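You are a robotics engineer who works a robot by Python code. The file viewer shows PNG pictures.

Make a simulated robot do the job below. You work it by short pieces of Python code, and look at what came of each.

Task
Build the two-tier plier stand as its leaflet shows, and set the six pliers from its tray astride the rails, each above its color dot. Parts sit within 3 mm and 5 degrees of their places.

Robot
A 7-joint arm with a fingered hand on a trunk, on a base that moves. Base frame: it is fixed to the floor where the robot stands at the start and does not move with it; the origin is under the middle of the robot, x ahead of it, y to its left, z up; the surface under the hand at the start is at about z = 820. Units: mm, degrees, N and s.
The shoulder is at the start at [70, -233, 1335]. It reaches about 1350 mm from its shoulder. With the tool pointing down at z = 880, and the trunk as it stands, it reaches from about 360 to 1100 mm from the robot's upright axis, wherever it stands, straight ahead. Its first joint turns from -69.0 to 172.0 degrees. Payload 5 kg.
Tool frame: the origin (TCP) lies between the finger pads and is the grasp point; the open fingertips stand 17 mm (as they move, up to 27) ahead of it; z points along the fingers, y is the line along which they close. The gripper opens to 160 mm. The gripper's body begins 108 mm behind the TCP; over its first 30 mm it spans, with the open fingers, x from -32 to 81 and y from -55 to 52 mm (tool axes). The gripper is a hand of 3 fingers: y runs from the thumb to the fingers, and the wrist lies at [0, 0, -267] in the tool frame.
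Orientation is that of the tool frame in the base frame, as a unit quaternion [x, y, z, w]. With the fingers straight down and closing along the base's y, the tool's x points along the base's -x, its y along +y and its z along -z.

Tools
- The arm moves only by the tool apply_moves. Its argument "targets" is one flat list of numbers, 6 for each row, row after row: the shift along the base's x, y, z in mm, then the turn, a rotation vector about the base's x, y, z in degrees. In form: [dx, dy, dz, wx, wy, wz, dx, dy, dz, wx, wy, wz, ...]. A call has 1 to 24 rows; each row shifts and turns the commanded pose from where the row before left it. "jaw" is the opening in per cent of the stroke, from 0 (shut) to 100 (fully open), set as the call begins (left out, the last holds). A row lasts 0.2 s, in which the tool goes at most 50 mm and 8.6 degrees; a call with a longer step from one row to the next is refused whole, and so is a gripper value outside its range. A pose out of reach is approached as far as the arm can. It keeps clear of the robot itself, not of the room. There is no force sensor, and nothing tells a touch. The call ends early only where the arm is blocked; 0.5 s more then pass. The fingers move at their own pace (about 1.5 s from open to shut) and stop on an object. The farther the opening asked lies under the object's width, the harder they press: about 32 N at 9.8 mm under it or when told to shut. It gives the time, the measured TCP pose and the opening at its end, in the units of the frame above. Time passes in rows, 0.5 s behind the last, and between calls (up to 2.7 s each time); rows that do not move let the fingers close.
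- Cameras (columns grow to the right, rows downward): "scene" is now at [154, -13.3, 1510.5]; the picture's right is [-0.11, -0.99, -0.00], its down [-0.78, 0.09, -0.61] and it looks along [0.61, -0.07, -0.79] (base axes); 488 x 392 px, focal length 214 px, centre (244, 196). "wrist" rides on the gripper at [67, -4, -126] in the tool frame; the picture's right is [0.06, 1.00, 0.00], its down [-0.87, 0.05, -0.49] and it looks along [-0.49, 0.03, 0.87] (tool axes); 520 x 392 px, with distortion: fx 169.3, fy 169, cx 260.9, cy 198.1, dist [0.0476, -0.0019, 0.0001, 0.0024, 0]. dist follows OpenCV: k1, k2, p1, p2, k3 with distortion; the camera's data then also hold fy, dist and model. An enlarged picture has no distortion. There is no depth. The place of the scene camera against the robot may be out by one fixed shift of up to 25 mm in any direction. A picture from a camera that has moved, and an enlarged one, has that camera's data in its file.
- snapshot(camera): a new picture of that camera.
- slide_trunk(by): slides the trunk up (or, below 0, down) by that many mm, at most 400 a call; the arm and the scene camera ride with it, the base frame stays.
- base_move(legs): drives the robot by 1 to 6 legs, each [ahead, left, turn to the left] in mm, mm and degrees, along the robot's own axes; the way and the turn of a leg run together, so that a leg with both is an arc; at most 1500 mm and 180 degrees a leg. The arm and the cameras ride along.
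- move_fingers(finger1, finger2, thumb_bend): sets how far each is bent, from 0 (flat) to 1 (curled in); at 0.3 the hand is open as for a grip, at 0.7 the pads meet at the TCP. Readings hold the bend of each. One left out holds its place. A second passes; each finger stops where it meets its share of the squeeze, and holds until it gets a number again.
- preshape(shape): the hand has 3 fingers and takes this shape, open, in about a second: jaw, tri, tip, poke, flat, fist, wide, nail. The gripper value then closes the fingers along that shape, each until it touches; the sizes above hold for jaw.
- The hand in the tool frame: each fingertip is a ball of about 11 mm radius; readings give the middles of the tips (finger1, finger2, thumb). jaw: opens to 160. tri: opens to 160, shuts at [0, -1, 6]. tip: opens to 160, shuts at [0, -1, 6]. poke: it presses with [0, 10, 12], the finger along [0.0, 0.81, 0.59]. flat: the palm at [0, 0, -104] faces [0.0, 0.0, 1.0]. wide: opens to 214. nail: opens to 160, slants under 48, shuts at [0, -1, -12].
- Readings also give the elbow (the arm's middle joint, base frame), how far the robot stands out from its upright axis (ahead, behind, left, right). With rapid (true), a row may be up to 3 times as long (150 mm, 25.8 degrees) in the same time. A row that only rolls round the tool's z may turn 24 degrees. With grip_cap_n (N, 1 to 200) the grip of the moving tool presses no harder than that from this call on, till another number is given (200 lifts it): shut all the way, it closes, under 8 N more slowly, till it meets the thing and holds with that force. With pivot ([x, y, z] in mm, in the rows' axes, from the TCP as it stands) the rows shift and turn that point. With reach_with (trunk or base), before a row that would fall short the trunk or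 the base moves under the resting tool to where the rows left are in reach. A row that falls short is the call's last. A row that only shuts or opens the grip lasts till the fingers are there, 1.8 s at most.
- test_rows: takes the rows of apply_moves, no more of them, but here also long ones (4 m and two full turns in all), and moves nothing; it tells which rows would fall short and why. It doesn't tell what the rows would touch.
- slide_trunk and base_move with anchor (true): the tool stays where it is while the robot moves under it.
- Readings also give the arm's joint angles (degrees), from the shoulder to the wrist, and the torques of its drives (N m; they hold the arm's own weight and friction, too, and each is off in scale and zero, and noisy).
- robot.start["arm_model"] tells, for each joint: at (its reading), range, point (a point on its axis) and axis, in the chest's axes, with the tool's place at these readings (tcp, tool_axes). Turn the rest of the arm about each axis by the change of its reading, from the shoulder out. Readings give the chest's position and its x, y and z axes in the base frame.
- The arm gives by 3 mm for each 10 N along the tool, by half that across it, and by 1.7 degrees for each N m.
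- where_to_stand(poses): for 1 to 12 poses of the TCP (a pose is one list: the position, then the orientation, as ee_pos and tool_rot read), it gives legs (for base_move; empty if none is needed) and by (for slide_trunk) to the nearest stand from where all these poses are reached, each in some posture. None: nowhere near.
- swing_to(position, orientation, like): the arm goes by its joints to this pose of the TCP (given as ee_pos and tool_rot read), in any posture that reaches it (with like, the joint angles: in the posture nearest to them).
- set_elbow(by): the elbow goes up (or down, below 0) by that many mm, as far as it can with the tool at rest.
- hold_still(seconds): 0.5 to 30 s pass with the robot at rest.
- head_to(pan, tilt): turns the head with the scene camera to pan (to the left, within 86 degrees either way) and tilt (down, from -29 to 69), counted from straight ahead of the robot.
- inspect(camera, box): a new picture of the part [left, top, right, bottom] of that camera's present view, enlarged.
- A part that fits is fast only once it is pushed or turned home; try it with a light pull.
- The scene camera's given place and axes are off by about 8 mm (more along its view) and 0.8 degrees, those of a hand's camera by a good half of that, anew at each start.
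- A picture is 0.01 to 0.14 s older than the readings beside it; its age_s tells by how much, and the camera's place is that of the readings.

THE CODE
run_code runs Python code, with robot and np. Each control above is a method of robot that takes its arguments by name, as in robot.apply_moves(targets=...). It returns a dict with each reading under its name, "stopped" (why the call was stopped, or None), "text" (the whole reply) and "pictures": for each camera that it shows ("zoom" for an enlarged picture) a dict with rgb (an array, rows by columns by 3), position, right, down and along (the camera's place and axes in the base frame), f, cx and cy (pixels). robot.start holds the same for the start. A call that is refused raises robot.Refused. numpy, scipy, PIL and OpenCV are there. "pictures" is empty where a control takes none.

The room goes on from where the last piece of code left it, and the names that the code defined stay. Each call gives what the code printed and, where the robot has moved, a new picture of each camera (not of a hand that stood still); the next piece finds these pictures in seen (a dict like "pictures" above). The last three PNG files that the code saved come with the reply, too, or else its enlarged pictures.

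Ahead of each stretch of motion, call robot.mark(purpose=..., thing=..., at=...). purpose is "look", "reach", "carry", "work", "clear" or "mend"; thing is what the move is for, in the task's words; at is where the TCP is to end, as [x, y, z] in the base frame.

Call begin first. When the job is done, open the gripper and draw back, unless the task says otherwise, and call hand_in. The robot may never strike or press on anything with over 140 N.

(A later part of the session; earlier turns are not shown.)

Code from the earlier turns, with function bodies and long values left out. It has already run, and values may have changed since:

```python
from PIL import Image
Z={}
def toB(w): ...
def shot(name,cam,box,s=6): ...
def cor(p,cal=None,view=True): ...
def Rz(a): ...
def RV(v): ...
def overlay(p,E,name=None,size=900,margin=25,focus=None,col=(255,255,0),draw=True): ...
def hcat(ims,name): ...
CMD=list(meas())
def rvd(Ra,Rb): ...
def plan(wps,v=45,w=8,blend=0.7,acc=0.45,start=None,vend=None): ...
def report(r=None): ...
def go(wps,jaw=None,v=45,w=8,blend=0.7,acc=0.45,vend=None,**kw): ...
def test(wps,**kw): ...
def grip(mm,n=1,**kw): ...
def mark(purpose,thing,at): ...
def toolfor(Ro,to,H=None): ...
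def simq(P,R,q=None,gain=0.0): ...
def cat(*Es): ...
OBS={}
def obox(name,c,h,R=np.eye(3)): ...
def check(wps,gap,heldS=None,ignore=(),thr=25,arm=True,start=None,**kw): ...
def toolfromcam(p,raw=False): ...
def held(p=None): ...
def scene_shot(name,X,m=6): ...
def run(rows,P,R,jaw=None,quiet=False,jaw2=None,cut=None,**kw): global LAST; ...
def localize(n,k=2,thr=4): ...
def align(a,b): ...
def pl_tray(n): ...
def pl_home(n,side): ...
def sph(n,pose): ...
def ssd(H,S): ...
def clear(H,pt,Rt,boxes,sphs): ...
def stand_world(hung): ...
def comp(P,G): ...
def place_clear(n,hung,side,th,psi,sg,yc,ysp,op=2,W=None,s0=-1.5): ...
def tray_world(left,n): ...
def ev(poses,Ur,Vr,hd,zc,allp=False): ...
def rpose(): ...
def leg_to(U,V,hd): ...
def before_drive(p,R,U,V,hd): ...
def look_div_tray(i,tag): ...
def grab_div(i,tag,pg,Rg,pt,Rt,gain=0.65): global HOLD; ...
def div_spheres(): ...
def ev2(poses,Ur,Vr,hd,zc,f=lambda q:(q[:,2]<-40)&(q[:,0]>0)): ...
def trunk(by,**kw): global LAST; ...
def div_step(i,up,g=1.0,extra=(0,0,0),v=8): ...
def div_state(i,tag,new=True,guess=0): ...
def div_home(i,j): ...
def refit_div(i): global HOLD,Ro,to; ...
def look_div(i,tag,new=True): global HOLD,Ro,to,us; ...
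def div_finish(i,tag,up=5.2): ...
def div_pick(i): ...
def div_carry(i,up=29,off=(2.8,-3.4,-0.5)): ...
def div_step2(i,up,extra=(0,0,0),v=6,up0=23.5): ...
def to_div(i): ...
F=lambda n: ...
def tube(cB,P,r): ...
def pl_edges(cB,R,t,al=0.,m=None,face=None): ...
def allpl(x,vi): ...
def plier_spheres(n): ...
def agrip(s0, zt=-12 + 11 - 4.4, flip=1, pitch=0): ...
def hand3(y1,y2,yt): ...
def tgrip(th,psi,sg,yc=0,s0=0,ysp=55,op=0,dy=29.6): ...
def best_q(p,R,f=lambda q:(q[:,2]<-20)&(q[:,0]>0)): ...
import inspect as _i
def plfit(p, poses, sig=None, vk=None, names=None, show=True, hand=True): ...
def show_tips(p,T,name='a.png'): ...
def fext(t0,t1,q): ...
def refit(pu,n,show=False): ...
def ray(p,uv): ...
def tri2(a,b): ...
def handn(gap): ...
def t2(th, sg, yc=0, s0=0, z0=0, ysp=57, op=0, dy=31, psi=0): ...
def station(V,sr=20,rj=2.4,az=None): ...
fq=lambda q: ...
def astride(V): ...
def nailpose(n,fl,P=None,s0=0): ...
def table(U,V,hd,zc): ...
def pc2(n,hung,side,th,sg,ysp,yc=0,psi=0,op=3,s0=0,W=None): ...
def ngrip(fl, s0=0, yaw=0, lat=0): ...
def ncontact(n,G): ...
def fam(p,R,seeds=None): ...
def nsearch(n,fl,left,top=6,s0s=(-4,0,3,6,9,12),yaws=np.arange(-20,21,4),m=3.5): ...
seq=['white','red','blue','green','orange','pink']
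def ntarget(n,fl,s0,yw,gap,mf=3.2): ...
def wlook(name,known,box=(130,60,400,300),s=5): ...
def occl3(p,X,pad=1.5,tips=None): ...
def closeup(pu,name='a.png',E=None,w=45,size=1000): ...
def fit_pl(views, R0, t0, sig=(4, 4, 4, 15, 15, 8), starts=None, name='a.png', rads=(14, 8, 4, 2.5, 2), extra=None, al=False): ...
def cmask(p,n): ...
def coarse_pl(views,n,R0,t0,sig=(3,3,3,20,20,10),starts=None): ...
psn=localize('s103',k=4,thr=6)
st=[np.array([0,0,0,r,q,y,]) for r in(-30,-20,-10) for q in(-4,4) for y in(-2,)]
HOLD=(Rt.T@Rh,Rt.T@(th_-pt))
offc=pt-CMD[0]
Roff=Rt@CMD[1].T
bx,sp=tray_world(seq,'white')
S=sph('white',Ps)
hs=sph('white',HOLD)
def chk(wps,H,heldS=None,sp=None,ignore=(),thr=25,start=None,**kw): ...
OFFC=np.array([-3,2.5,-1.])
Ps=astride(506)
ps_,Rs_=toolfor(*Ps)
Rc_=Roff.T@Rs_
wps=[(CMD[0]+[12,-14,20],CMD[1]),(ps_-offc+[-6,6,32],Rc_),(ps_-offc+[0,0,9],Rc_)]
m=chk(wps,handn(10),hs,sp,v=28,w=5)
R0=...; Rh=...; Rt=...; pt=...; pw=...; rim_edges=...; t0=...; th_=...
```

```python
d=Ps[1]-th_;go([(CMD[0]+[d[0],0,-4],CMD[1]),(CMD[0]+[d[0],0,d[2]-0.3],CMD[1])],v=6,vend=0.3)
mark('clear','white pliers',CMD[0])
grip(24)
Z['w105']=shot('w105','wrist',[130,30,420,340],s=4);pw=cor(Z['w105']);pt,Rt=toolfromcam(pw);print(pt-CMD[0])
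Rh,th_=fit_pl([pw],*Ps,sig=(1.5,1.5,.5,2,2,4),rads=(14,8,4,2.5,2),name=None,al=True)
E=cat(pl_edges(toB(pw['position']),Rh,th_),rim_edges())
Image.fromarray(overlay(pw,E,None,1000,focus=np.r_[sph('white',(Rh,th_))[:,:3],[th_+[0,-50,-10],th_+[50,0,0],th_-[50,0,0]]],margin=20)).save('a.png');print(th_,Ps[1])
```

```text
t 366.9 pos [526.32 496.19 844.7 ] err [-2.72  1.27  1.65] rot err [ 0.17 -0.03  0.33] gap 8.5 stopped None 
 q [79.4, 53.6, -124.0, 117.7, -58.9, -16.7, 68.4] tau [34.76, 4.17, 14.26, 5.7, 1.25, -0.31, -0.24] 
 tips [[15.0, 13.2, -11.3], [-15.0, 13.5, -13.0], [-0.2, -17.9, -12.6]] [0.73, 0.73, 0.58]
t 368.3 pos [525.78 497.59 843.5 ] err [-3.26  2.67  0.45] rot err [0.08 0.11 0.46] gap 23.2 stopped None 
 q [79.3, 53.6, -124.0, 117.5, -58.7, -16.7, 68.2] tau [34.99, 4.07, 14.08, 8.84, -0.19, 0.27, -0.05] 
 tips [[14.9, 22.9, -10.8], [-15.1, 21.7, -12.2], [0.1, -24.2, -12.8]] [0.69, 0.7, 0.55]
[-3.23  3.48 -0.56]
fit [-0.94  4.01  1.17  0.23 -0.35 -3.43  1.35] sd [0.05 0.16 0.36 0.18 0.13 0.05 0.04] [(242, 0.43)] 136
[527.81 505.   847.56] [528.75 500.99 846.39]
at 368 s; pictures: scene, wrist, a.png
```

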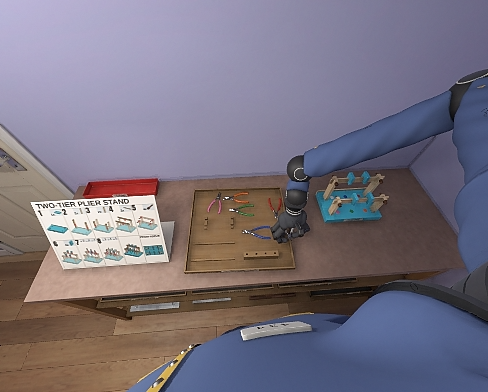

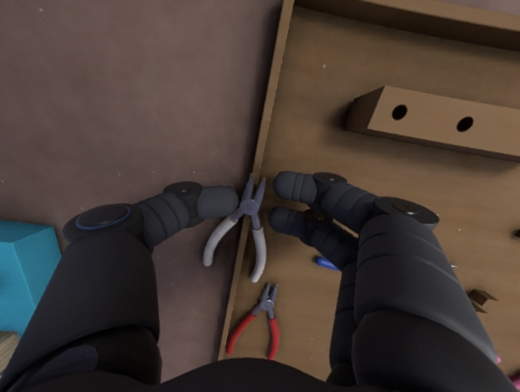

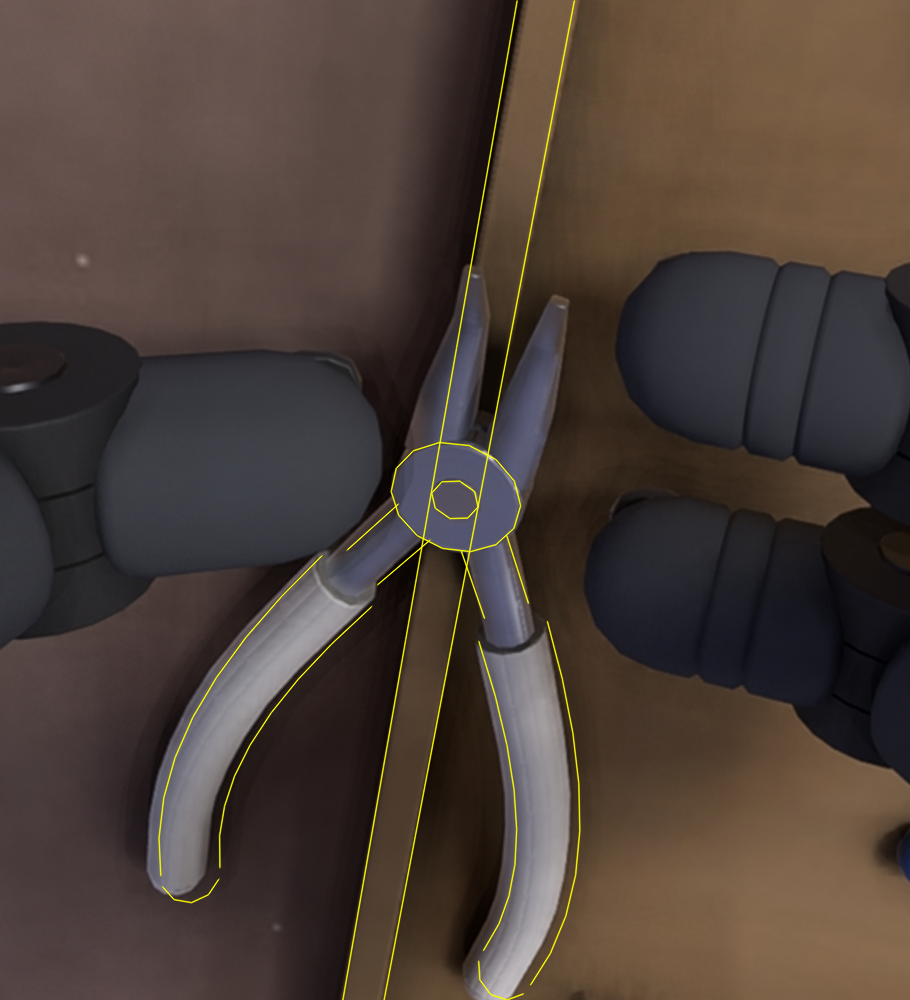

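```python
pw=cor(Z['w105'])
Rh,th_=fit_pl([pw],Rh,th_-[0,0.5,1],sig=(1.5,1.5,.5,2,2,4),starts=[np.array([0,0,0,0,0,y]) for y in(-3,-1.5,0,1.5,3)],rads=(8,4,2.5,2),name='a.png',al=True)
print(Rh,th_);S=sph('white',(Rh,th_));print((S[:,2]-S[:,3])[[34,61]] if len(S)>61 else len(S))
PS=(Rh,th_)
G,H=t2(52,-1,op=6,z0=0,ysp=59);pk,Rk=comp(PS,G);print(pk,best_q(pk,Rk))
pre=pk-OFFC+[0,0,26]
wps=[(CMD[0]+[0,0,32],CMD[1]),(pre+[0,0,12],RV(rvd(Rk,CMD[1])*0.8)@CMD[1]),(pre,Rk)]
sp={'white':S,'red':sph('red',pl_tray('red')),'blue':sph('blue',pl_tray('blue'))}
chk(wps[1:],hand3(59,59,59),None,sp,start=wps[0]);chk(wps[:1],handn(24),None,sp)
test(wps);rows,P,R=plan(wps);print(simq(P,R,gain=0.05)[::2])
```

```text
fit [-0.12  0.22  1.53 -1.29  0.3  -1.52 -0.12] sd [0.04 0.14 0.31 0.13 0.11 0.04 0.03] [(297, 0.38)] 209
[[-0.1   0.99  0.13]
 [-0.97 -0.12  0.21]
 [ 0.23 -0.11  0.97]] [527.69 504.72 848.09]
[826.24 820.51]
[531.91 506.2  856.18] (15, [27, 65, -101, 129, 52, -65, 5])
10 rows; nearest (mm,row,part): {'bench': (21.4, 10, 43), 'trayfloor': (24.6, 0.25, 42)}
2 rows; nearest (mm,row,part): {'white': (6.1, 0.25, 1), 'tR': (14.8, 0.25, 3), 'trayfloor': (19.7, 0.25, 2)}
11 rows: every row is in reach
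fingertips at the last pose, as now bent (base frame): [[690.0, -163.0, 891.0], [715.0, -169.0, 907.0], [705.0, -209.0, 883.0]]
[[  79.26   55.12 -121.71  118.54  -61.13  -15.9    68.67    1.   1443.26]
 [  76.72   60.55 -117.84  124.39  -58.97  -25.95   74.05    1.   1440.11]
 [  71.21   65.32 -114.82  129.3   -51.88  -40.37   77.67    1.   1426.69]
 [  63.69   68.9  -112.54  132.76  -38.13  -55.42   74.85    1.   1410.13]
 [  50.83   70.67 -113.74  133.86    9.9   -67.77   41.53    1.   1377.25]
 [  40.36   64.28 -115.72  131.98   60.32  -67.75    3.14    1.   1307.52]]
at 368 s; pictures: scene, wrist, a.png
```

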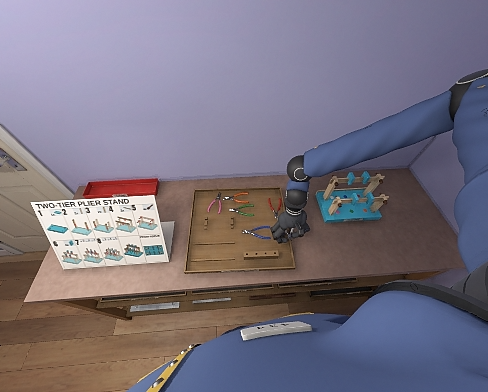

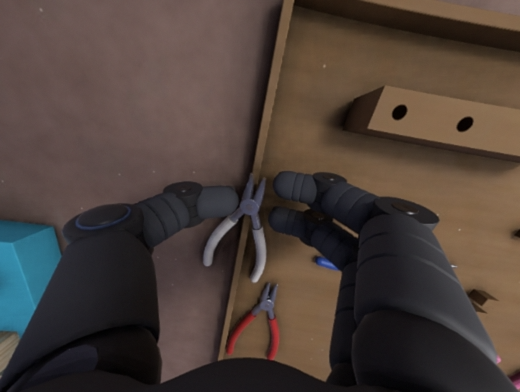

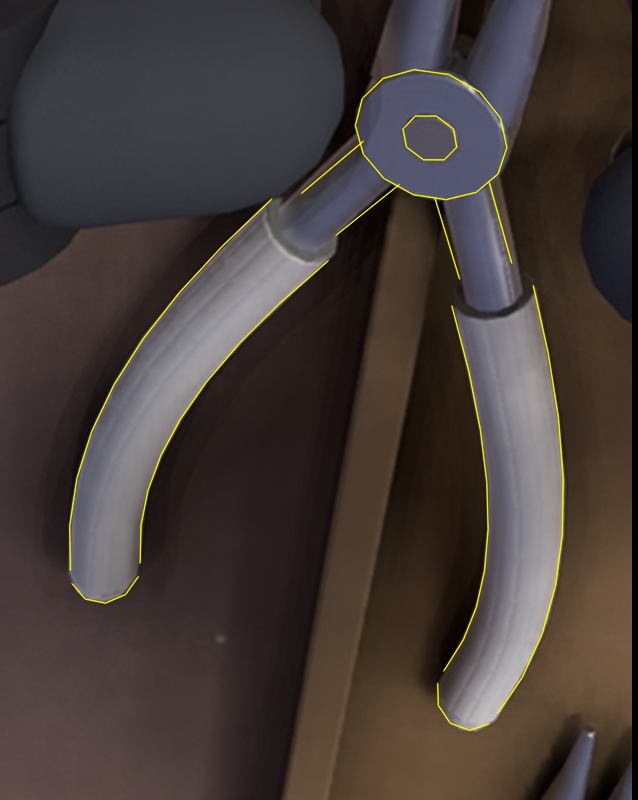

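```python
mark('reach','white pliers',pk)
rows,P,R=plan(wps,vend=0.4);print(P[:3])
run(rows,P,R,jaw2=96/1.6,cut=2,grip_cap_n=14)
LAST=robot.move_fingers(finger1=0.645,thumb_bend=0.645);report()
Z['w106']=shot('w106','wrist',[130,60,420,380],s=4);pw=cor(Z['w106']);pt,Rt=toolfromcam(pw);print(pt-CMD[0])
scene_shot('s106',np.array([[470,470,826],[590,470,826],[470,620,826],[590,620,826],[530,480,900]]),m=8);psn=localize('s106',k=4,thr=6)
Rh,th_=fit_pl([pw],*PS,sig=(1.5,1.5,1.5,1,1,1),starts=[np.array([a,b,0,0,0,0]) for a in(-1.5,1.5) for b in(-1.5,1.5)],rads=(8,4,2.5,2),name=None)
hcat([overlay(p,pl_edges(toB(p['position']),Rh,th_),None,800,focus=np.r_[sph('white',(Rh,th_))[:,:3],[pt+[-40,0,0],pt+[40,0,0]]],margin=35) for p in(pw,psn)],'a.png')
```

```text
[[529.05 494.94 861.16]
 [529.53 495.67 876.75]
 [530.39 496.95 879.71]]
t 372.0 pos [531.01 506.35 881.3 ] err [-3.9   2.65 -1.88] rot err [-0.53 -0.1   0.01] gap 94.1 stopped None 
 q [47.2, 62.6, -123.9, 132.2, 62.3, -69.1, 5.0] tau [20.72, 18.95, 8.79, 14.44, 0.39, 0.66, 0.4] 
 tips [[15.0, 57.9, 6.1], [-14.4, 58.3, 6.4], [0.4, -59.7, 5.7]] [0.46, 0.46, 0.47]
t 373.9 pos [532.2  504.66 882.3 ] err [-2.71  0.97 -0.88] rot err [-0.25 -0.13 -0.01] gap 34.3 stopped None 
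 q [46.6, 62.0, -124.0, 132.1, 65.4, -68.9, 2.4] tau [19.35, 19.25, 8.08, 14.81, 1.51, 0.66, -0.12] 
 tips [[14.8, 22.9, 6.9], [-14.4, 58.3, 6.4], [0.4, -24.5, 5.2]] [0.64, 0.46, 0.64]
[-2.72  0.72 -0.77]
localize s106 12 specks [ 0.95  2.52 -0.92] [ 0.01 -0.06  0.01] med px 0.12
fit [-0.92 -1.88  0.83 -1.49  0.41 -0.33] sd [0.19 0.47 0.38 0.24 0.08 0.09] [(188, 0.27)] 133
at 374 s; pictures: scene, wrist, a.png
```

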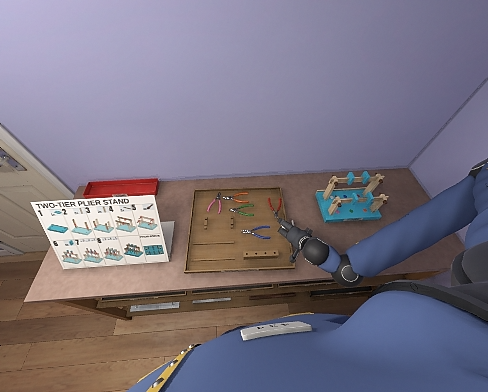

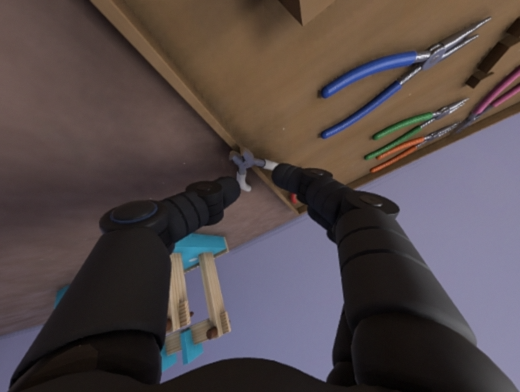

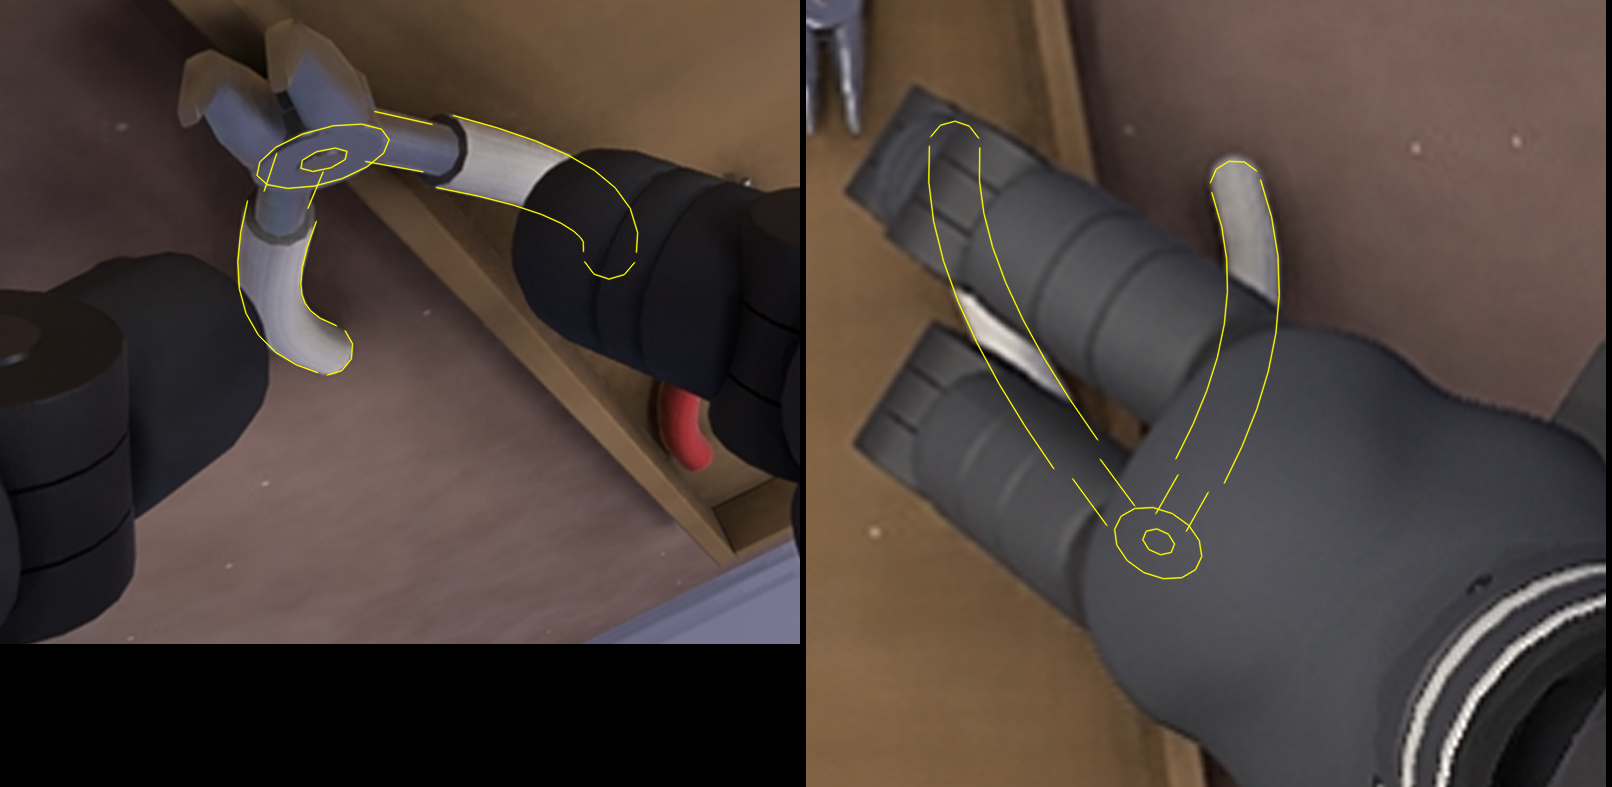

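```python
pk,Rk=comp((Rh,th_),G);d=pk-pt;print(d,rvd(Rk,Rt))
tg=CMD[0]+d+[0,0,-1.0]
go([(tg+[0,0,9],CMD[1]),(tg,CMD[1])],v=11,vend=0.3)
Z['w107']=shot('w107','wrist',[130,60,420,380],s=4);pw=cor(Z['w107']);pt,Rt=toolfromcam(pw);print(pt-CMD[0])
Rh,th_=fit_pl([pw],Rh,th_,sig=(1.5,1.5,1.5,1,1,1),starts=[np.array([a,0,b,0,0,0]) for a in(-1,1) for b in(-1,1)],rads=(8,4,2.5,2),name=None)
T=np.array(LAST['fingertips']);print((T@Rt.T+pt-th_)@Rh,'to go',comp((Rh,th_),G)[0]-pt)
closeup(pw,'a.png',pl_edges(toB(pw['position']),Rh,th_))
```

```text
[ -0.99  -0.22 -25.48] [ 0.79  1.53 -0.76]
t 375.2 pos [530.69 504.9  856.1 ] err [-3.23  1.42 -0.6 ] rot err [-0.22 -0.28 -0.06] gap 34.0 stopped None 
 q [42.4, 61.6, -119.9, 129.1, 61.9, -67.4, 4.7] tau [19.74, 21.4, 7.5, 15.1, 1.48, 0.45, -0.03] 
 tips [[14.8, 22.9, 6.9], [-14.4, 58.3, 6.4], [0.4, -24.5, 5.2]] [0.64, 0.46, 0.64]
[-3.11  1.58 -0.73]
fit [-1.2  -0.55  1.11  0.79 -0.55  0.11] sd [0.25 0.6  0.34 0.21 0.09 0.12] [(171, 0.23)] 118
[[ -4.9  -22.93  -0.07]
 [-29.93 -42.71  32.92]
 [  0.6   26.12  -4.57]] to go [-0.92 -1.3   2.1 ]
at 375 s; pictures: scene, wrist, a.png
```

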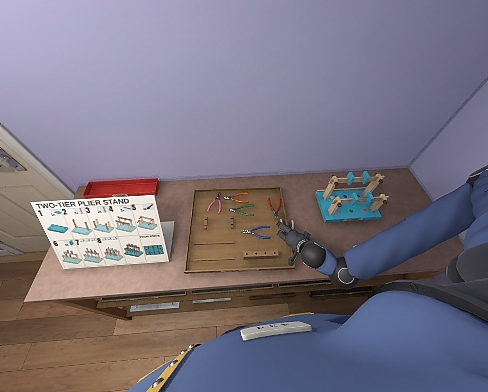

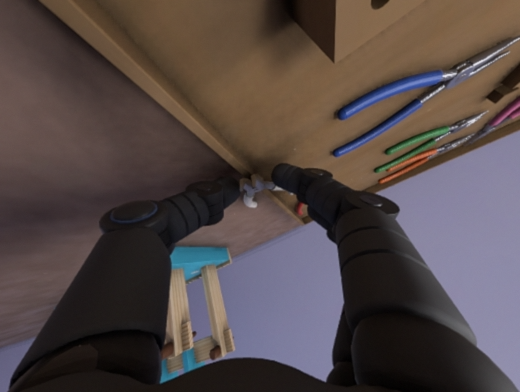

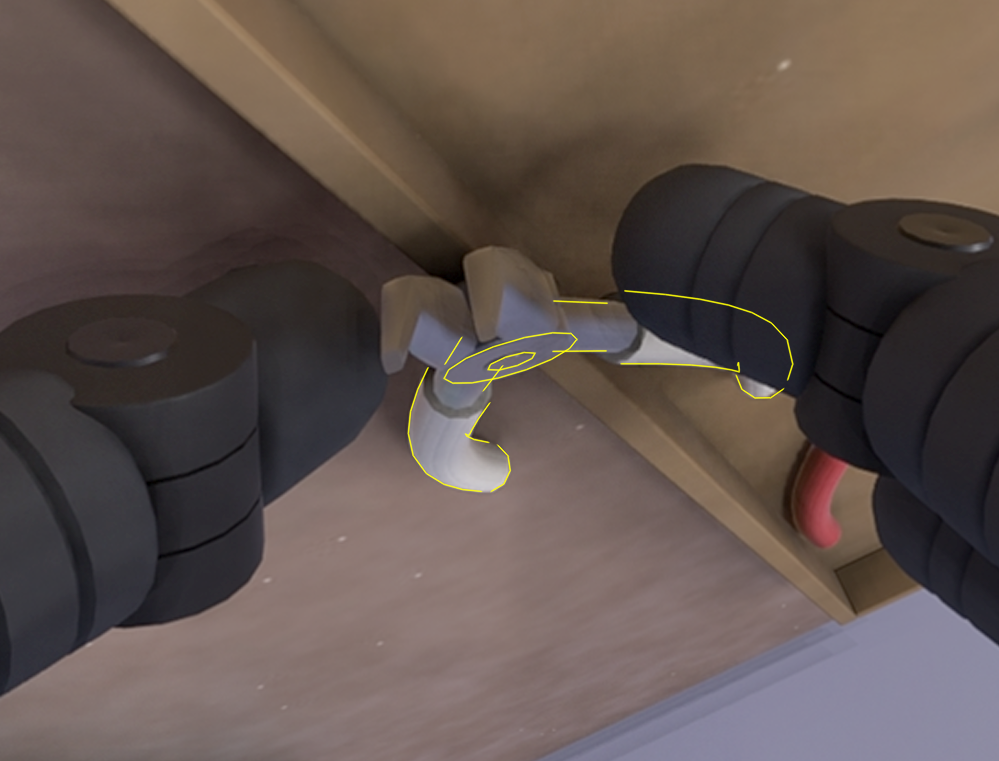

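```python
go([(CMD[0]+[-0.9,-1.2,2.2],CMD[1])],v=4)
LAST=robot.move_fingers(finger1=0.705,thumb_bend=0.70);report()
Z['w108']=shot('w108','wrist',[130,60,420,380],s=4);pw=cor(Z['w108']);pt,Rt=toolfromcam(pw);print(pt-CMD[0])
Rh,th_=fit_pl([pw],Rh,th_,sig=(1.5,1.5,1.5,3,2,3),starts=[np.array([a,0,b,0,0,0]) for a in(-1,1) for b in(-1,1)],rads=(8,4,2.5,2),name=None)
T=np.array(LAST['fingertips']);print((T@Rt.T+pt-th_)@Rh)
closeup(pw,'a.png',pl_edges(toB(pw['position']),Rh,th_))
```

```text
t 375.9 pos [528.02 503.26 858.3 ] err [-5.    0.99 -0.6 ] rot err [-0.31 -0.22 -0.04] gap 34.0 stopped None 
 q [42.3, 61.5, -119.8, 129.4, 62.7, -67.7, 3.9] tau [19.16, 19.31, 7.69, 14.33, 1.4, 0.39, 0.1] 
 tips [[14.8, 22.9, 6.9], [-14.4, 58.3, 6.4], [0.4, -24.5, 5.2]] [0.64, 0.46, 0.64]
t 377.2 pos [528.16 503.29 858.2 ] err [-4.86  1.02 -0.7 ] rot err [-0.16 -0.19 -0.03] gap 17.6 stopped None 
 q [42.3, 61.4, -119.9, 129.4, 62.8, -67.7, 3.8] tau [20.49, 20.03, 7.74, 14.71, 1.44, 0.82, -0.08] 
 tips [[15.0, 18.2, 10.0], [-14.4, 58.3, 6.4], [-0.6, -10.2, 4.3]] [0.65, 0.46, 0.71]
[-2.44  1.59 -1.64]
fit [-0.85  0.37  1.57  4.84 -1.62  1.35] sd [0.35 1.22 0.65 0.65 0.24 0.31] [(52, 0.53)] 26
[[ -5.1  -18.1   -2.52]
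 [-28.45 -38.29  36.62]
 [ -1.2   14.49  -0.24]]
at 377 s; pictures: scene, wrist, a.png
```

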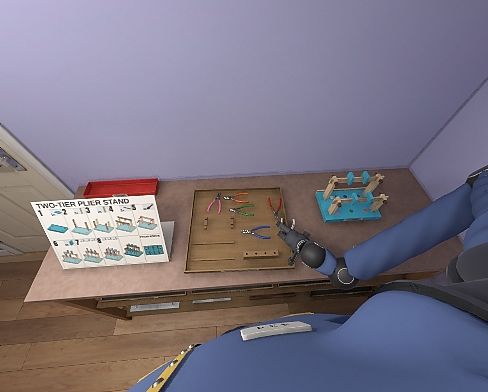

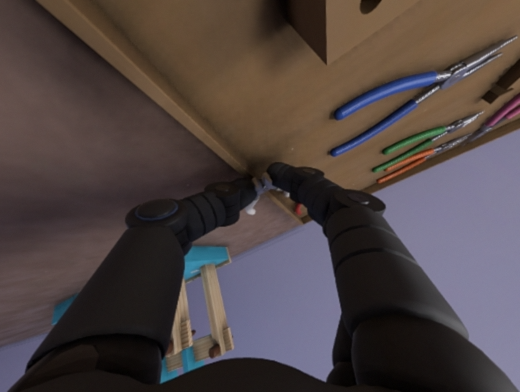

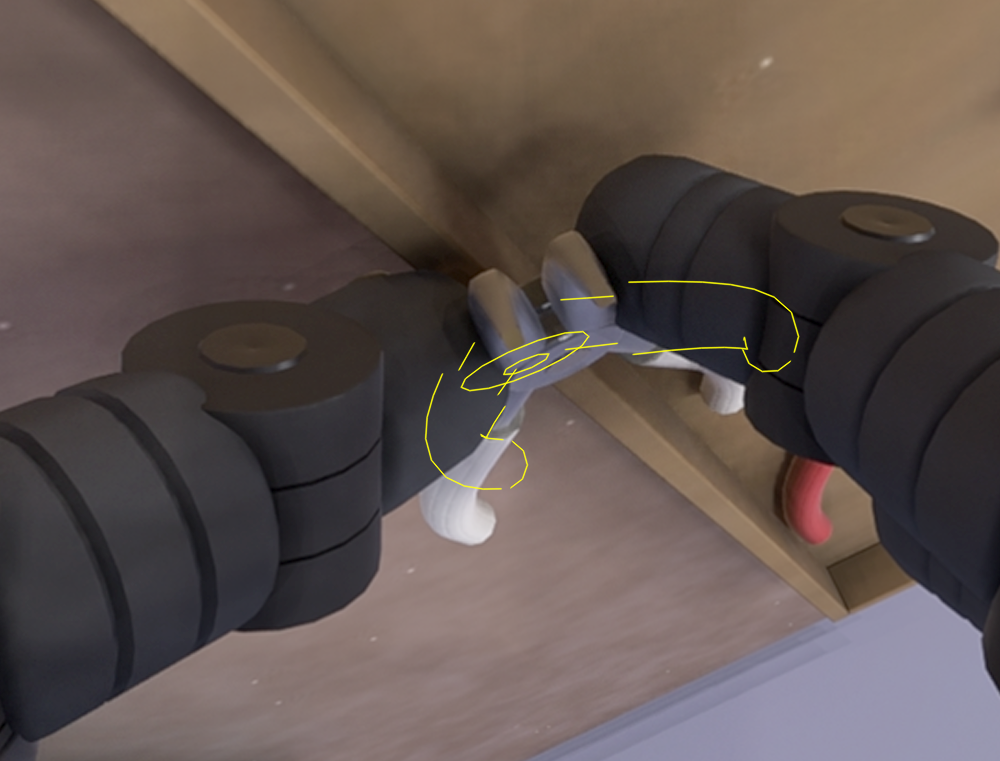

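```python
mark('carry','white pliers',comp(pl_home('white',1),G)[0])
R8,t8=coarse_pl([pw],'white',Rh,th_,sig=(2,2,2,10,10,6),starts=[[2,0,1,r,q,0] for r in(-5,5) for q in(0,5,10)])
R8,t8=fit_pl([pw],R8,t8,sig=(1.5,1.5,1.5,3,2,3),rads=(8,4,2.5,2),name=None);H8=(Rt.T@R8,Rt.T@(t8-pt));print(H8,(T@Rt.T+pt-t8)@R8)
go([(CMD[0]+[0,0,26],CMD[1])],v=10)
Z['w109']=shot('w109','wrist',[130,60,420,380],s=4);pw=cor(Z['w109']);pt,Rt=toolfromcam(pw);print(pt-CMD[0])
scene_shot('s109',np.array([[470,470,826],[590,470,826],[470,620,826],[590,620,826],[530,480,900]]),m=8);psn=localize('s109',k=4,thr=6)
hcat([overlay(p,pl_edges(toB(p['position']),Rt@H8[0],pt+Rt@H8[1]),None,800,focus=np.r_[sph('white',(Rt@H8[0],pt+Rt@H8[1]))[:,:3],[pt+[-40,0,0],pt+[40,0,0]]],margin=35) for p in(pw,psn)],'a.png')
```

```text
coarse [ 2.17 -0.05  1.02 -4.68  6.56 -2.73] 12.2
fit [ 0.73  1.07  0.01  1.02 -1.41 -0.74] sd [0.27 0.66 0.37 0.16 0.11 0.19] [(104, 0.56)] 45
(array([[ 0.62, -0.41, -0.67],
       [-0.25, -0.91,  0.34],
       [-0.75, -0.04, -0.66]]), array([4.18, 0.62, 3.53])) [[ -2.48 -20.74  -5.61]
 [-27.82 -44.84  29.92]
 [ -0.86  11.79  -0.96]]
t 378.5 pos [529.44 503.08 884.5 ] err [-3.58  0.81 -0.4 ] rot err [-0.34 -0.11  0.12] gap 18.1 stopped None 
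 q [42.4, 62.5, -118.9, 132.4, 65.9, -68.9, -0.7] tau [19.34, 19.34, 6.37, 15.01, 1.58, 0.86, -0.31] 
 tips [[15.1, 17.2, 9.4], [-14.4, 58.3, 6.4], [0.0, -12.6, 3.4]] [0.66, 0.46, 0.68]
[-1.85  1.25 -0.15]
localize s109 13 specks [ 0.96  2.57 -0.93] [ 0.   -0.06  0.02] med px 0.09
at 379 s; pictures: scene, wrist, a.png
```

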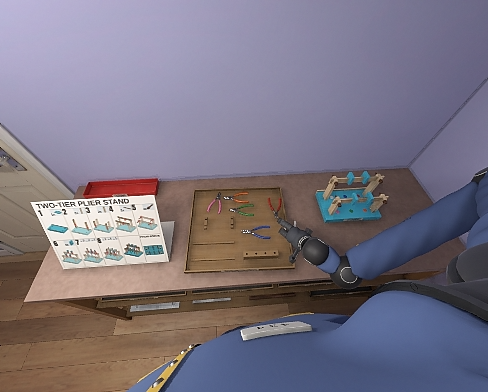

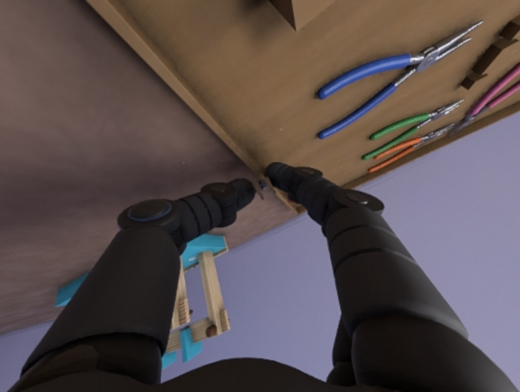

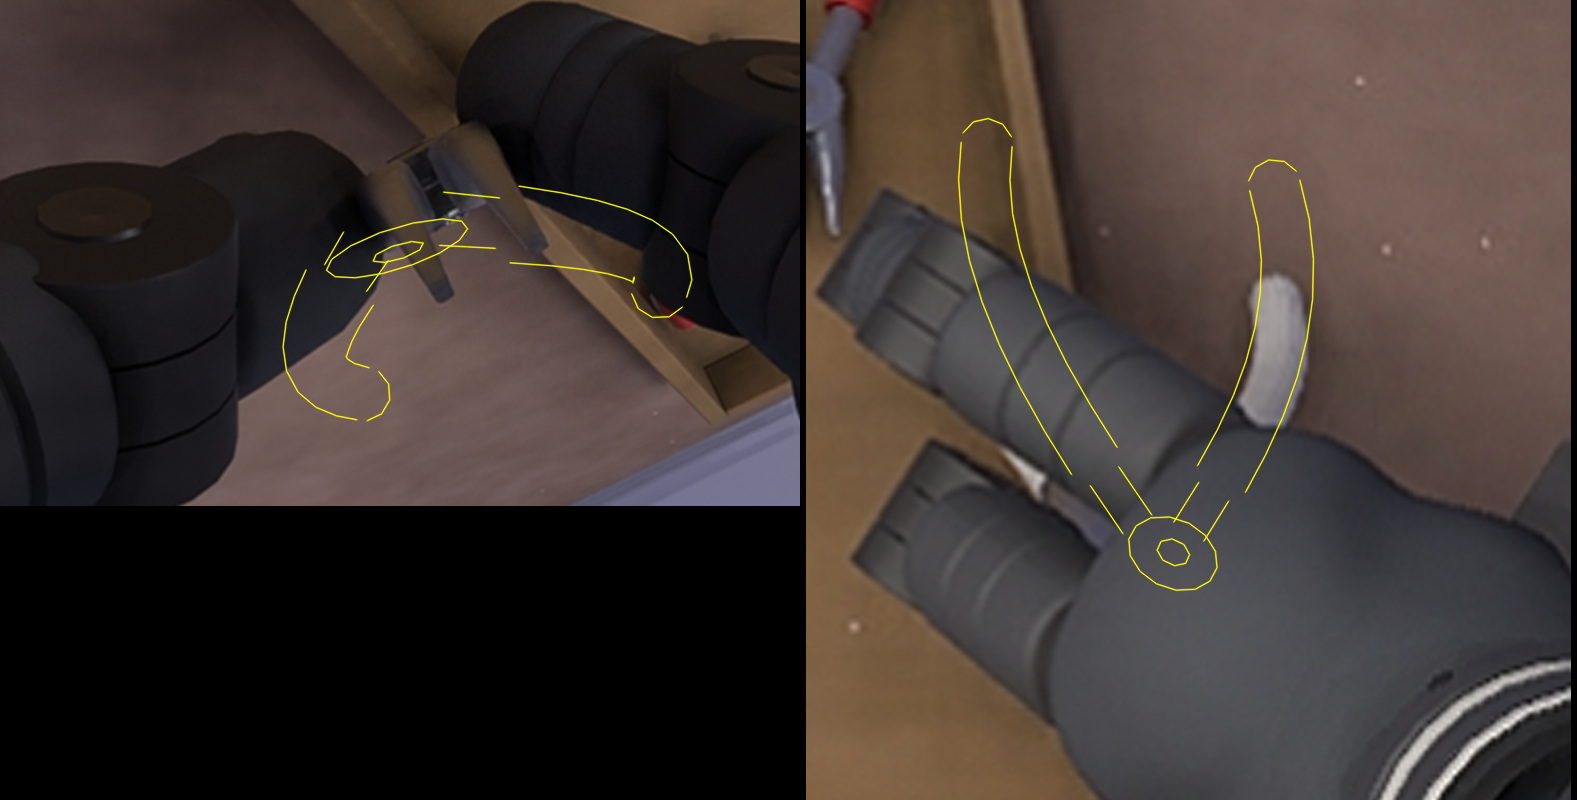

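```python
R9=PS[0]@RV([0,-19,0]);t9=pt+Rt@np.array([7.5,2.3,6.4])
R9,t9=fit_pl([pw,psn],R9,t9,sig=(1.5,1.5,1.5,4,4,4),starts=[np.array([0,0,0,0,q,y]) for q in(-3,0,3) for y in(-3,0,3)],rads=(10,6,4,2.5,2),name='a.png')
T=np.array(LAST['fingertips']);print(R9,t9,(T@Rt.T+pt-t9)@R9);S=sph('white',(R9,t9));print((S[:,2]-S[:,3])[[34,61]],S[[34,61],:2])
def pinch(T,sg):
    F=np.array(T[1 if sg>0 else 0],float);Tt=np.array(T[2],float);return (F+Tt)/2,(F-Tt)/np.linalg.norm(F-Tt)
def hang_grip(T,sg,th,psi=0):
    m,ct=pinch(T,sg);zt=np.array([0,0,1.])-ct*ct[2];zt/=np.linalg.norm(zt);At=np.stack([np.cross(ct,zt),ct,zt],1)
    c=Rz(psi)@[0,sg,0];z=Rz(psi)@[-np.sin(np.radians(th)),0,-np.cos(np.radians(th))];R=np.stack([np.cross(c,z),c,z],1)@At.T;return R,-R@m
Hh=hand3(T[0,1],T[1,1],-T[2,1])
for th in(65,75,85):
    Gh=hang_grip(T,-1,th);pp,Rp=comp(pl_home('white',1),Gh);bx,sp=stand_world([])
    print(th,pp,best_q(pp,Rp),best_q(pp+[0,0,110],Rp),list(clear(Hh,pp,Rp,bx,sp).items())[:3],np.linalg.norm(rvd(Rp,CMD[1])))
```

```text
fit [-0.54  4.24 -0.69  4.55  8.34 -1.89] sd [0.36 0.63 0.35 0.64 0.24 0.27] [(28, 0.54), (51, 0.46)] 37
[[-0.1   0.99  0.07]
 [-0.91 -0.12  0.4 ]
 [ 0.4  -0.02  0.91]] [524.33 508.   876.14] [[  2.18 -15.87  -1.33]
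 [-14.96 -37.16  41.35]
 [  6.03  17.85  -0.81]]
[836.35 835.11] [[506.81 591.77]
 [559.11 585.63]]
65 [ 781.84  688.36 1005.85] (26, [73, 91, -99, 102, -45, 13, 145]) (24, [88, 94, -99, 107, -58, 14, 147]) [('srail1', (5.9, 3)), ('sdiv-11', (5.9, 1)), ('post-11', (15.3, 43))] 97.36266788051174
75 [ 781.31  688.36 1007.1 ] (25, [2, 87, -22, 106, -55, 0, 146]) (21, [42, 93, -54, 110, -62, 5, 151]) [('srail1', (5.8, 3)), ('sdiv-11', (8.4, 1)), ('post-11', (17.0, 3))] 92.02926945261686
85 [ 780.57  688.35 1008.24] (21, [36, 86, -55, 109, -62, -11, 150]) (12, [91, 89, -99, 113, -72, -5, 154]) [('srail1', (5.8, 3)), ('sdiv-11', (11.1, 1)), ('post-11', (17.2, 3))] 87.3252829026682
at 379 s; pictures: a.png
```

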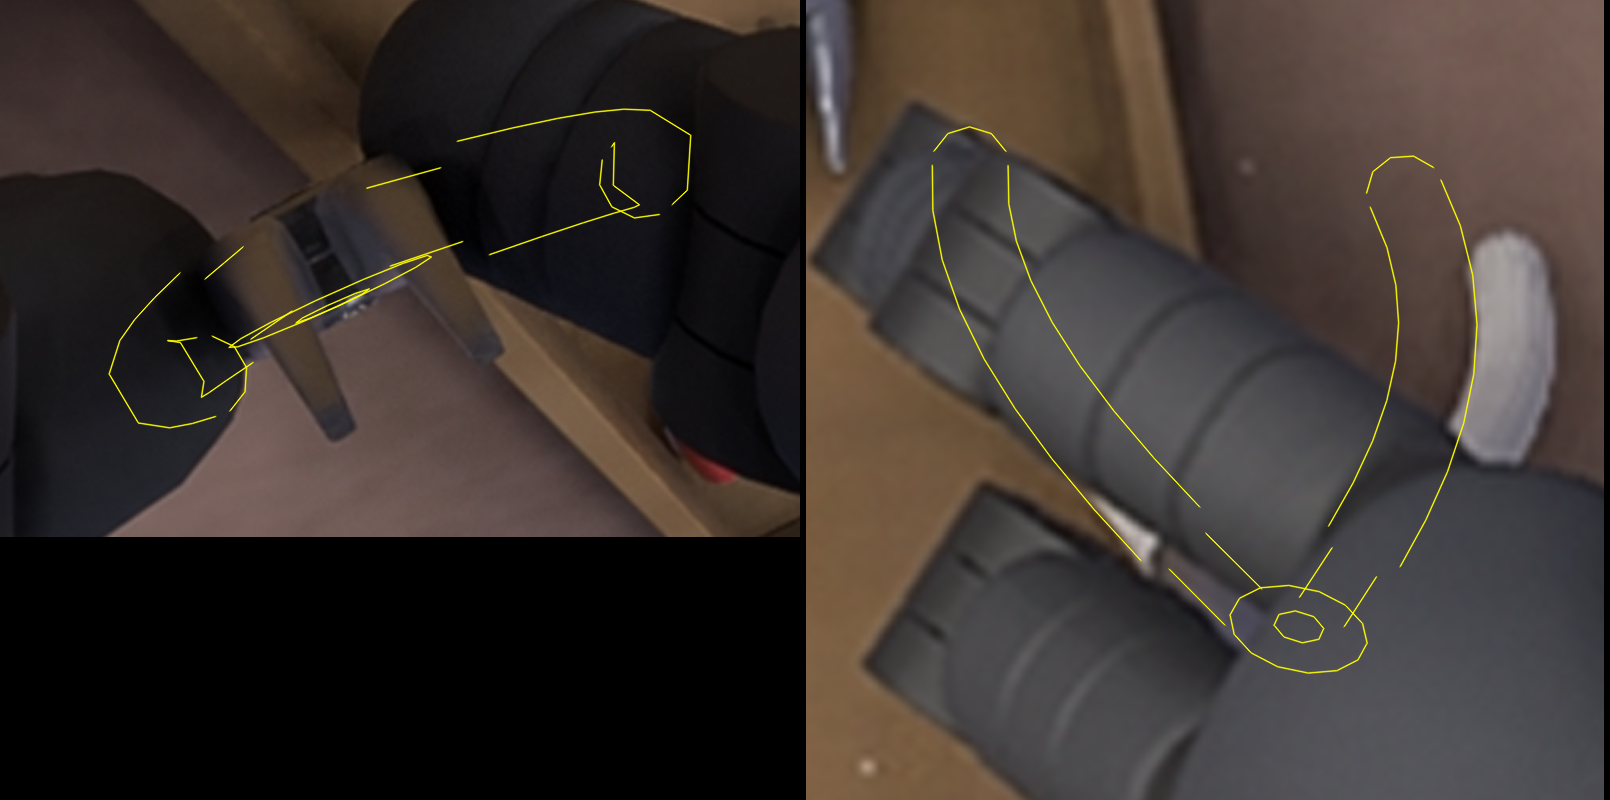

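```python
m_,ct=pinch(T,-1);cw=Rt@ct;print('pinch line',cw,'centre',pt+Rt@m_)
offc=pt-CMD[0];c0=pt+Rt@m_
def at(c,R): return (np.array(c,float)-R@m_-offc,R)
ax=np.array([1,-0.15,0.]);ax/=np.linalg.norm(ax)
lev=align(cw,np.array([cw[0],cw[1],0])/np.hypot(cw[0],cw[1]));print('level by',rvd(lev,np.eye(3)))
hz=np.array([cw[0],cw[1],0]);hz/=np.linalg.norm(hz);sgn=np.sign(hz[0])
Rq=lambda a,f=1:RV(-a*sgn*hz)@RV(rvd(lev,np.eye(3))*f)@CMD[1]
wps=[at(c0+[3,20,24],Rq(14,.3)),at(c0+[7,48,41],Rq(28,.6)),at(c0+[10,68,62],Rq(38,.9)),at(c0+[14,74,88],Rq(42))]
print(wps[-1][1][:,2],wps[-1][1]@ct)
test(wps,v=22,w=5.5);rows,P,R=plan(wps,v=22,w=5.5);print(simq(P,R,gain=0.05)[::2])
```

```text
pinch line [-0.98  0.21 -0.04] centre [524.84 503.72 876.8 ]
level by [ 0.45  2.05 -0.  ]
[-0.19 -0.02 -0.98] [-0.98  0.22  0.  ]
10 rows: every row is in reach
fingertips at the last pose, as now bent (base frame): [[769.0, -133.0, 964.0], [804.0, -97.0, 969.0], [781.0, -164.0, 964.0]]
[[  47.01   67.12 -117.72  132.97   40.31  -69.29   21.75    1.   1344.62]
 [  56.92   71.06 -105.51  133.32  -31.69  -59.98   82.63    1.   1400.54]
 [  62.57   71.19 -101.06  130.05  -49.26  -42.48   95.74    1.   1421.33]
 [  66.74   71.13  -97.92  124.91  -57.03  -25.05   98.69    1.   1436.89]
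 [  70.19   71.2   -95.93  121.47  -62.38  -12.98   99.59    1.   1450.33]]
at 379 s; pictures: scene, wrist
```

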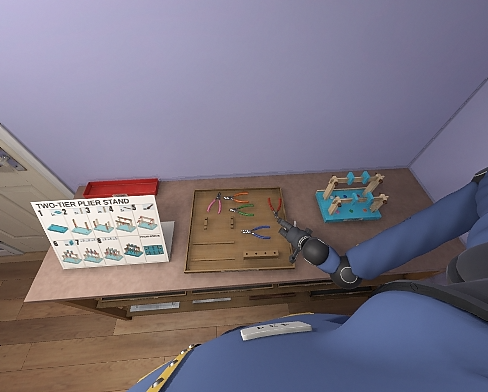

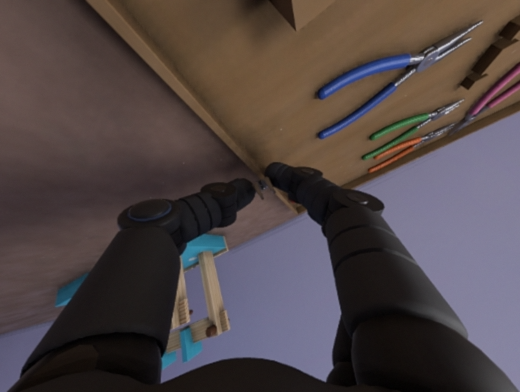

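```python
go(wps,v=22,w=5.5,vend=0.3)
Z['w110']=shot('w110','wrist',[150,100,380,330],s=5);pw=cor(Z['w110']);pt,Rt=toolfromcam(pw);print(pt-CMD[0])
T=np.array(LAST['fingertips']);m_,ct=pinch(T,-1);c1=pt+Rt@m_
scene_shot('s110',np.array([c1+[-70,0,40],c1+[70,0,40],c1+[-70,-40,-140],c1+[90,80,-140]]),m=8);psn=localize('s110',k=4,thr=6)
def plumb(c,cw,sg):
    y=np.array(cw)*sg;a=np.array([0,0,1.])-y*y[2];a/=np.linalg.norm(a);return np.stack([a,y,np.cross(a,y)],1),c
R0,t0=plumb(c1,Rt@ct,-1)
hcat([overlay(p,pl_edges(toB(p['position']),R0,t0),None,800,focus=np.r_[sph('white',(R0,t0))[:,:3],[c1+[-40,0,0],c1+[40,0,0]]],margin=35) for p in(pw,psn)],'a.png')
```

```text
t 382.3 pos [543.35 583.65 967.6 ] err [-5.01  2.74 -2.32] rot err [ 0.22 -0.2   0.36] gap 17.1 stopped None 
 q [72.2, 71.1, -97.7, 121.9, -62.5, -12.1, 100.2] tau [29.13, 11.23, 16.57, 5.37, 0.95, 0.08, 0.02] 
 tips [[15.1, 17.2, 9.4], [-14.4, 58.3, 6.4], [0.9, -11.0, 6.0]] [0.66, 0.46, 0.7]
[-2.44  1.52 -1.85]
localize s110 14 specks [ 0.76  1.77 -0.81] [ 0.02 -0.1   0.02] med px 0.07
at 382 s; pictures: scene, wrist, a.png
```

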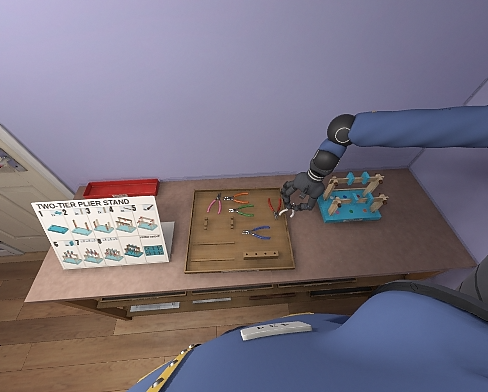

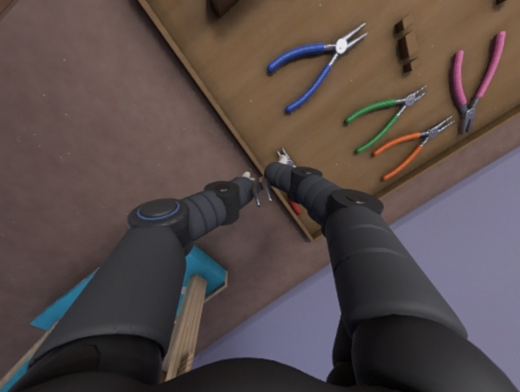

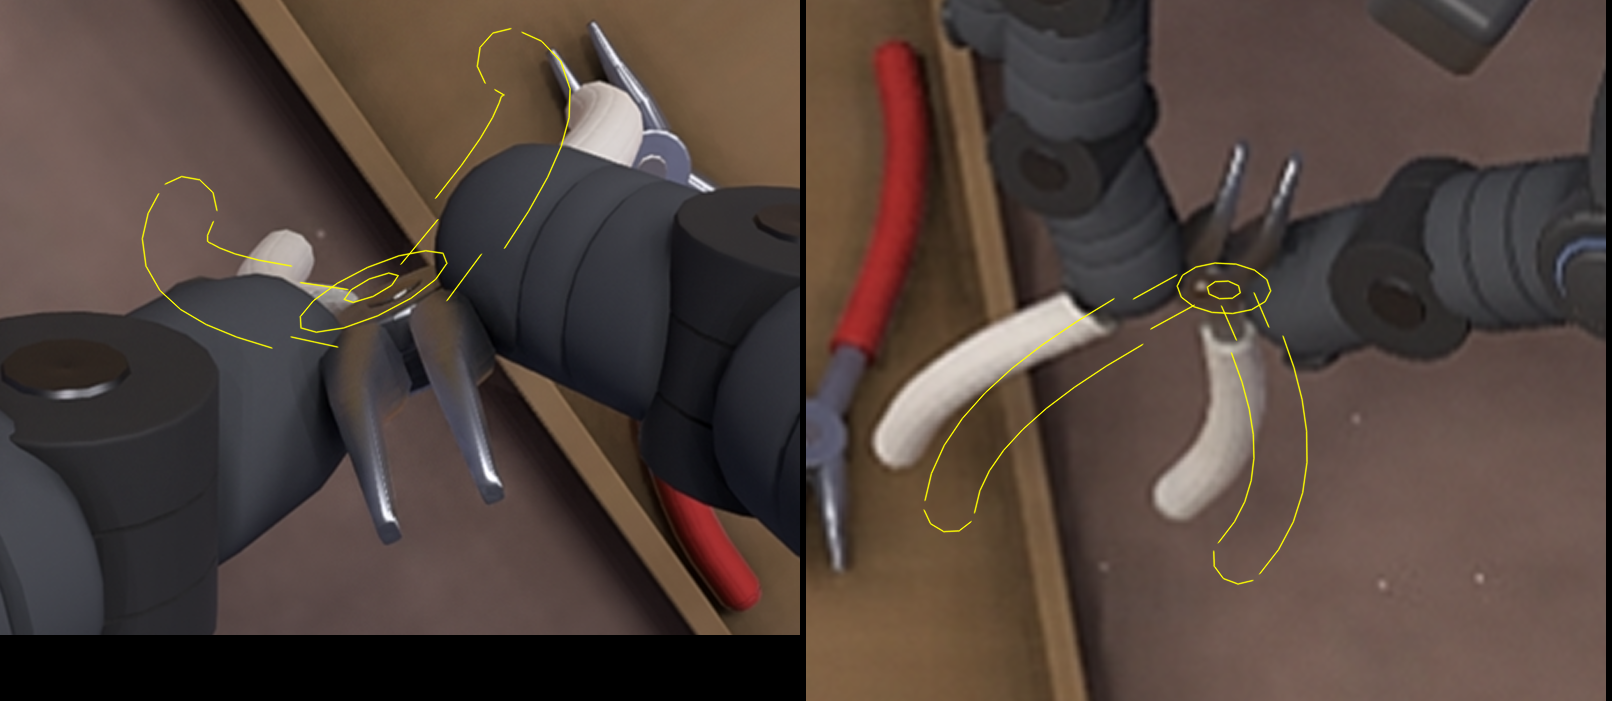

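```python
R1,t1=coarse_pl([pw,psn],'white',R0,t0,sig=(2,2,2,8,20,15),starts=[[0,0,0,0,q,y] for q in(-12,0,12) for y in(-10,0,10)])
Rh,th_=fit_pl([pw,psn],R1,t1,sig=(1.5,1.5,1.5,4,4,4),starts=[np.array([0,0,0,r,q,0]) for q in(-1.5,1.5) for r in(-2,2)],rads=(8,4,2.5,2),name='a.png')
print(Rh,th_,(T@Rt.T+pt-th_)@Rh)
HOLD=(Rt.T@Rh,Rt.T@(th_-pt));Hh=hand3(T[0,1],T[1,1],-T[2,1]);pp,Rp=toolfor(*pl_home('white',1));bx,sp=stand_world([])
print(pp,Rp[:,2],best_q(pp,Rp),best_q(pp+[0,0,110],Rp),list(clear(Hh,pp,Rp,bx,sp).items())[:3],rvd(Rp,Rt))
```

```text
coarse [-1.28  0.95 -2.57  2.48  7.55  6.53] 26.1
fit [ 0.01  2.33 -2.13 -0.47 -0.39 -1.5 ] sd [0.11 0.07 0.19 0.07 0.04 0.09] [(141, 0.39), (267, 0.23)] 299
[[ 0.13  0.97  0.2 ]
 [-0.15 -0.18  0.97]
 [ 0.98 -0.16  0.13]] [535.9  581.39 957.25] [[  3.85 -14.74  -1.9 ]
 [ -0.74 -36.12  43.82]
 [  6.71  16.88  -2.79]]
[ 778.81  686.97 1015.17] [-0.18  0.02 -0.98] (18, [76, 84, -95, 102, -65, 3, 151]) (8, [102, 86, -110, 106, -76, 6, 154]) [('srail1', (7.8, 41)), ('sdiv-11', (8.3, 2)), ('post-11', (18.1, 43))] [-12.65  -0.21 -78.06]
at 382 s; pictures: a.png
```

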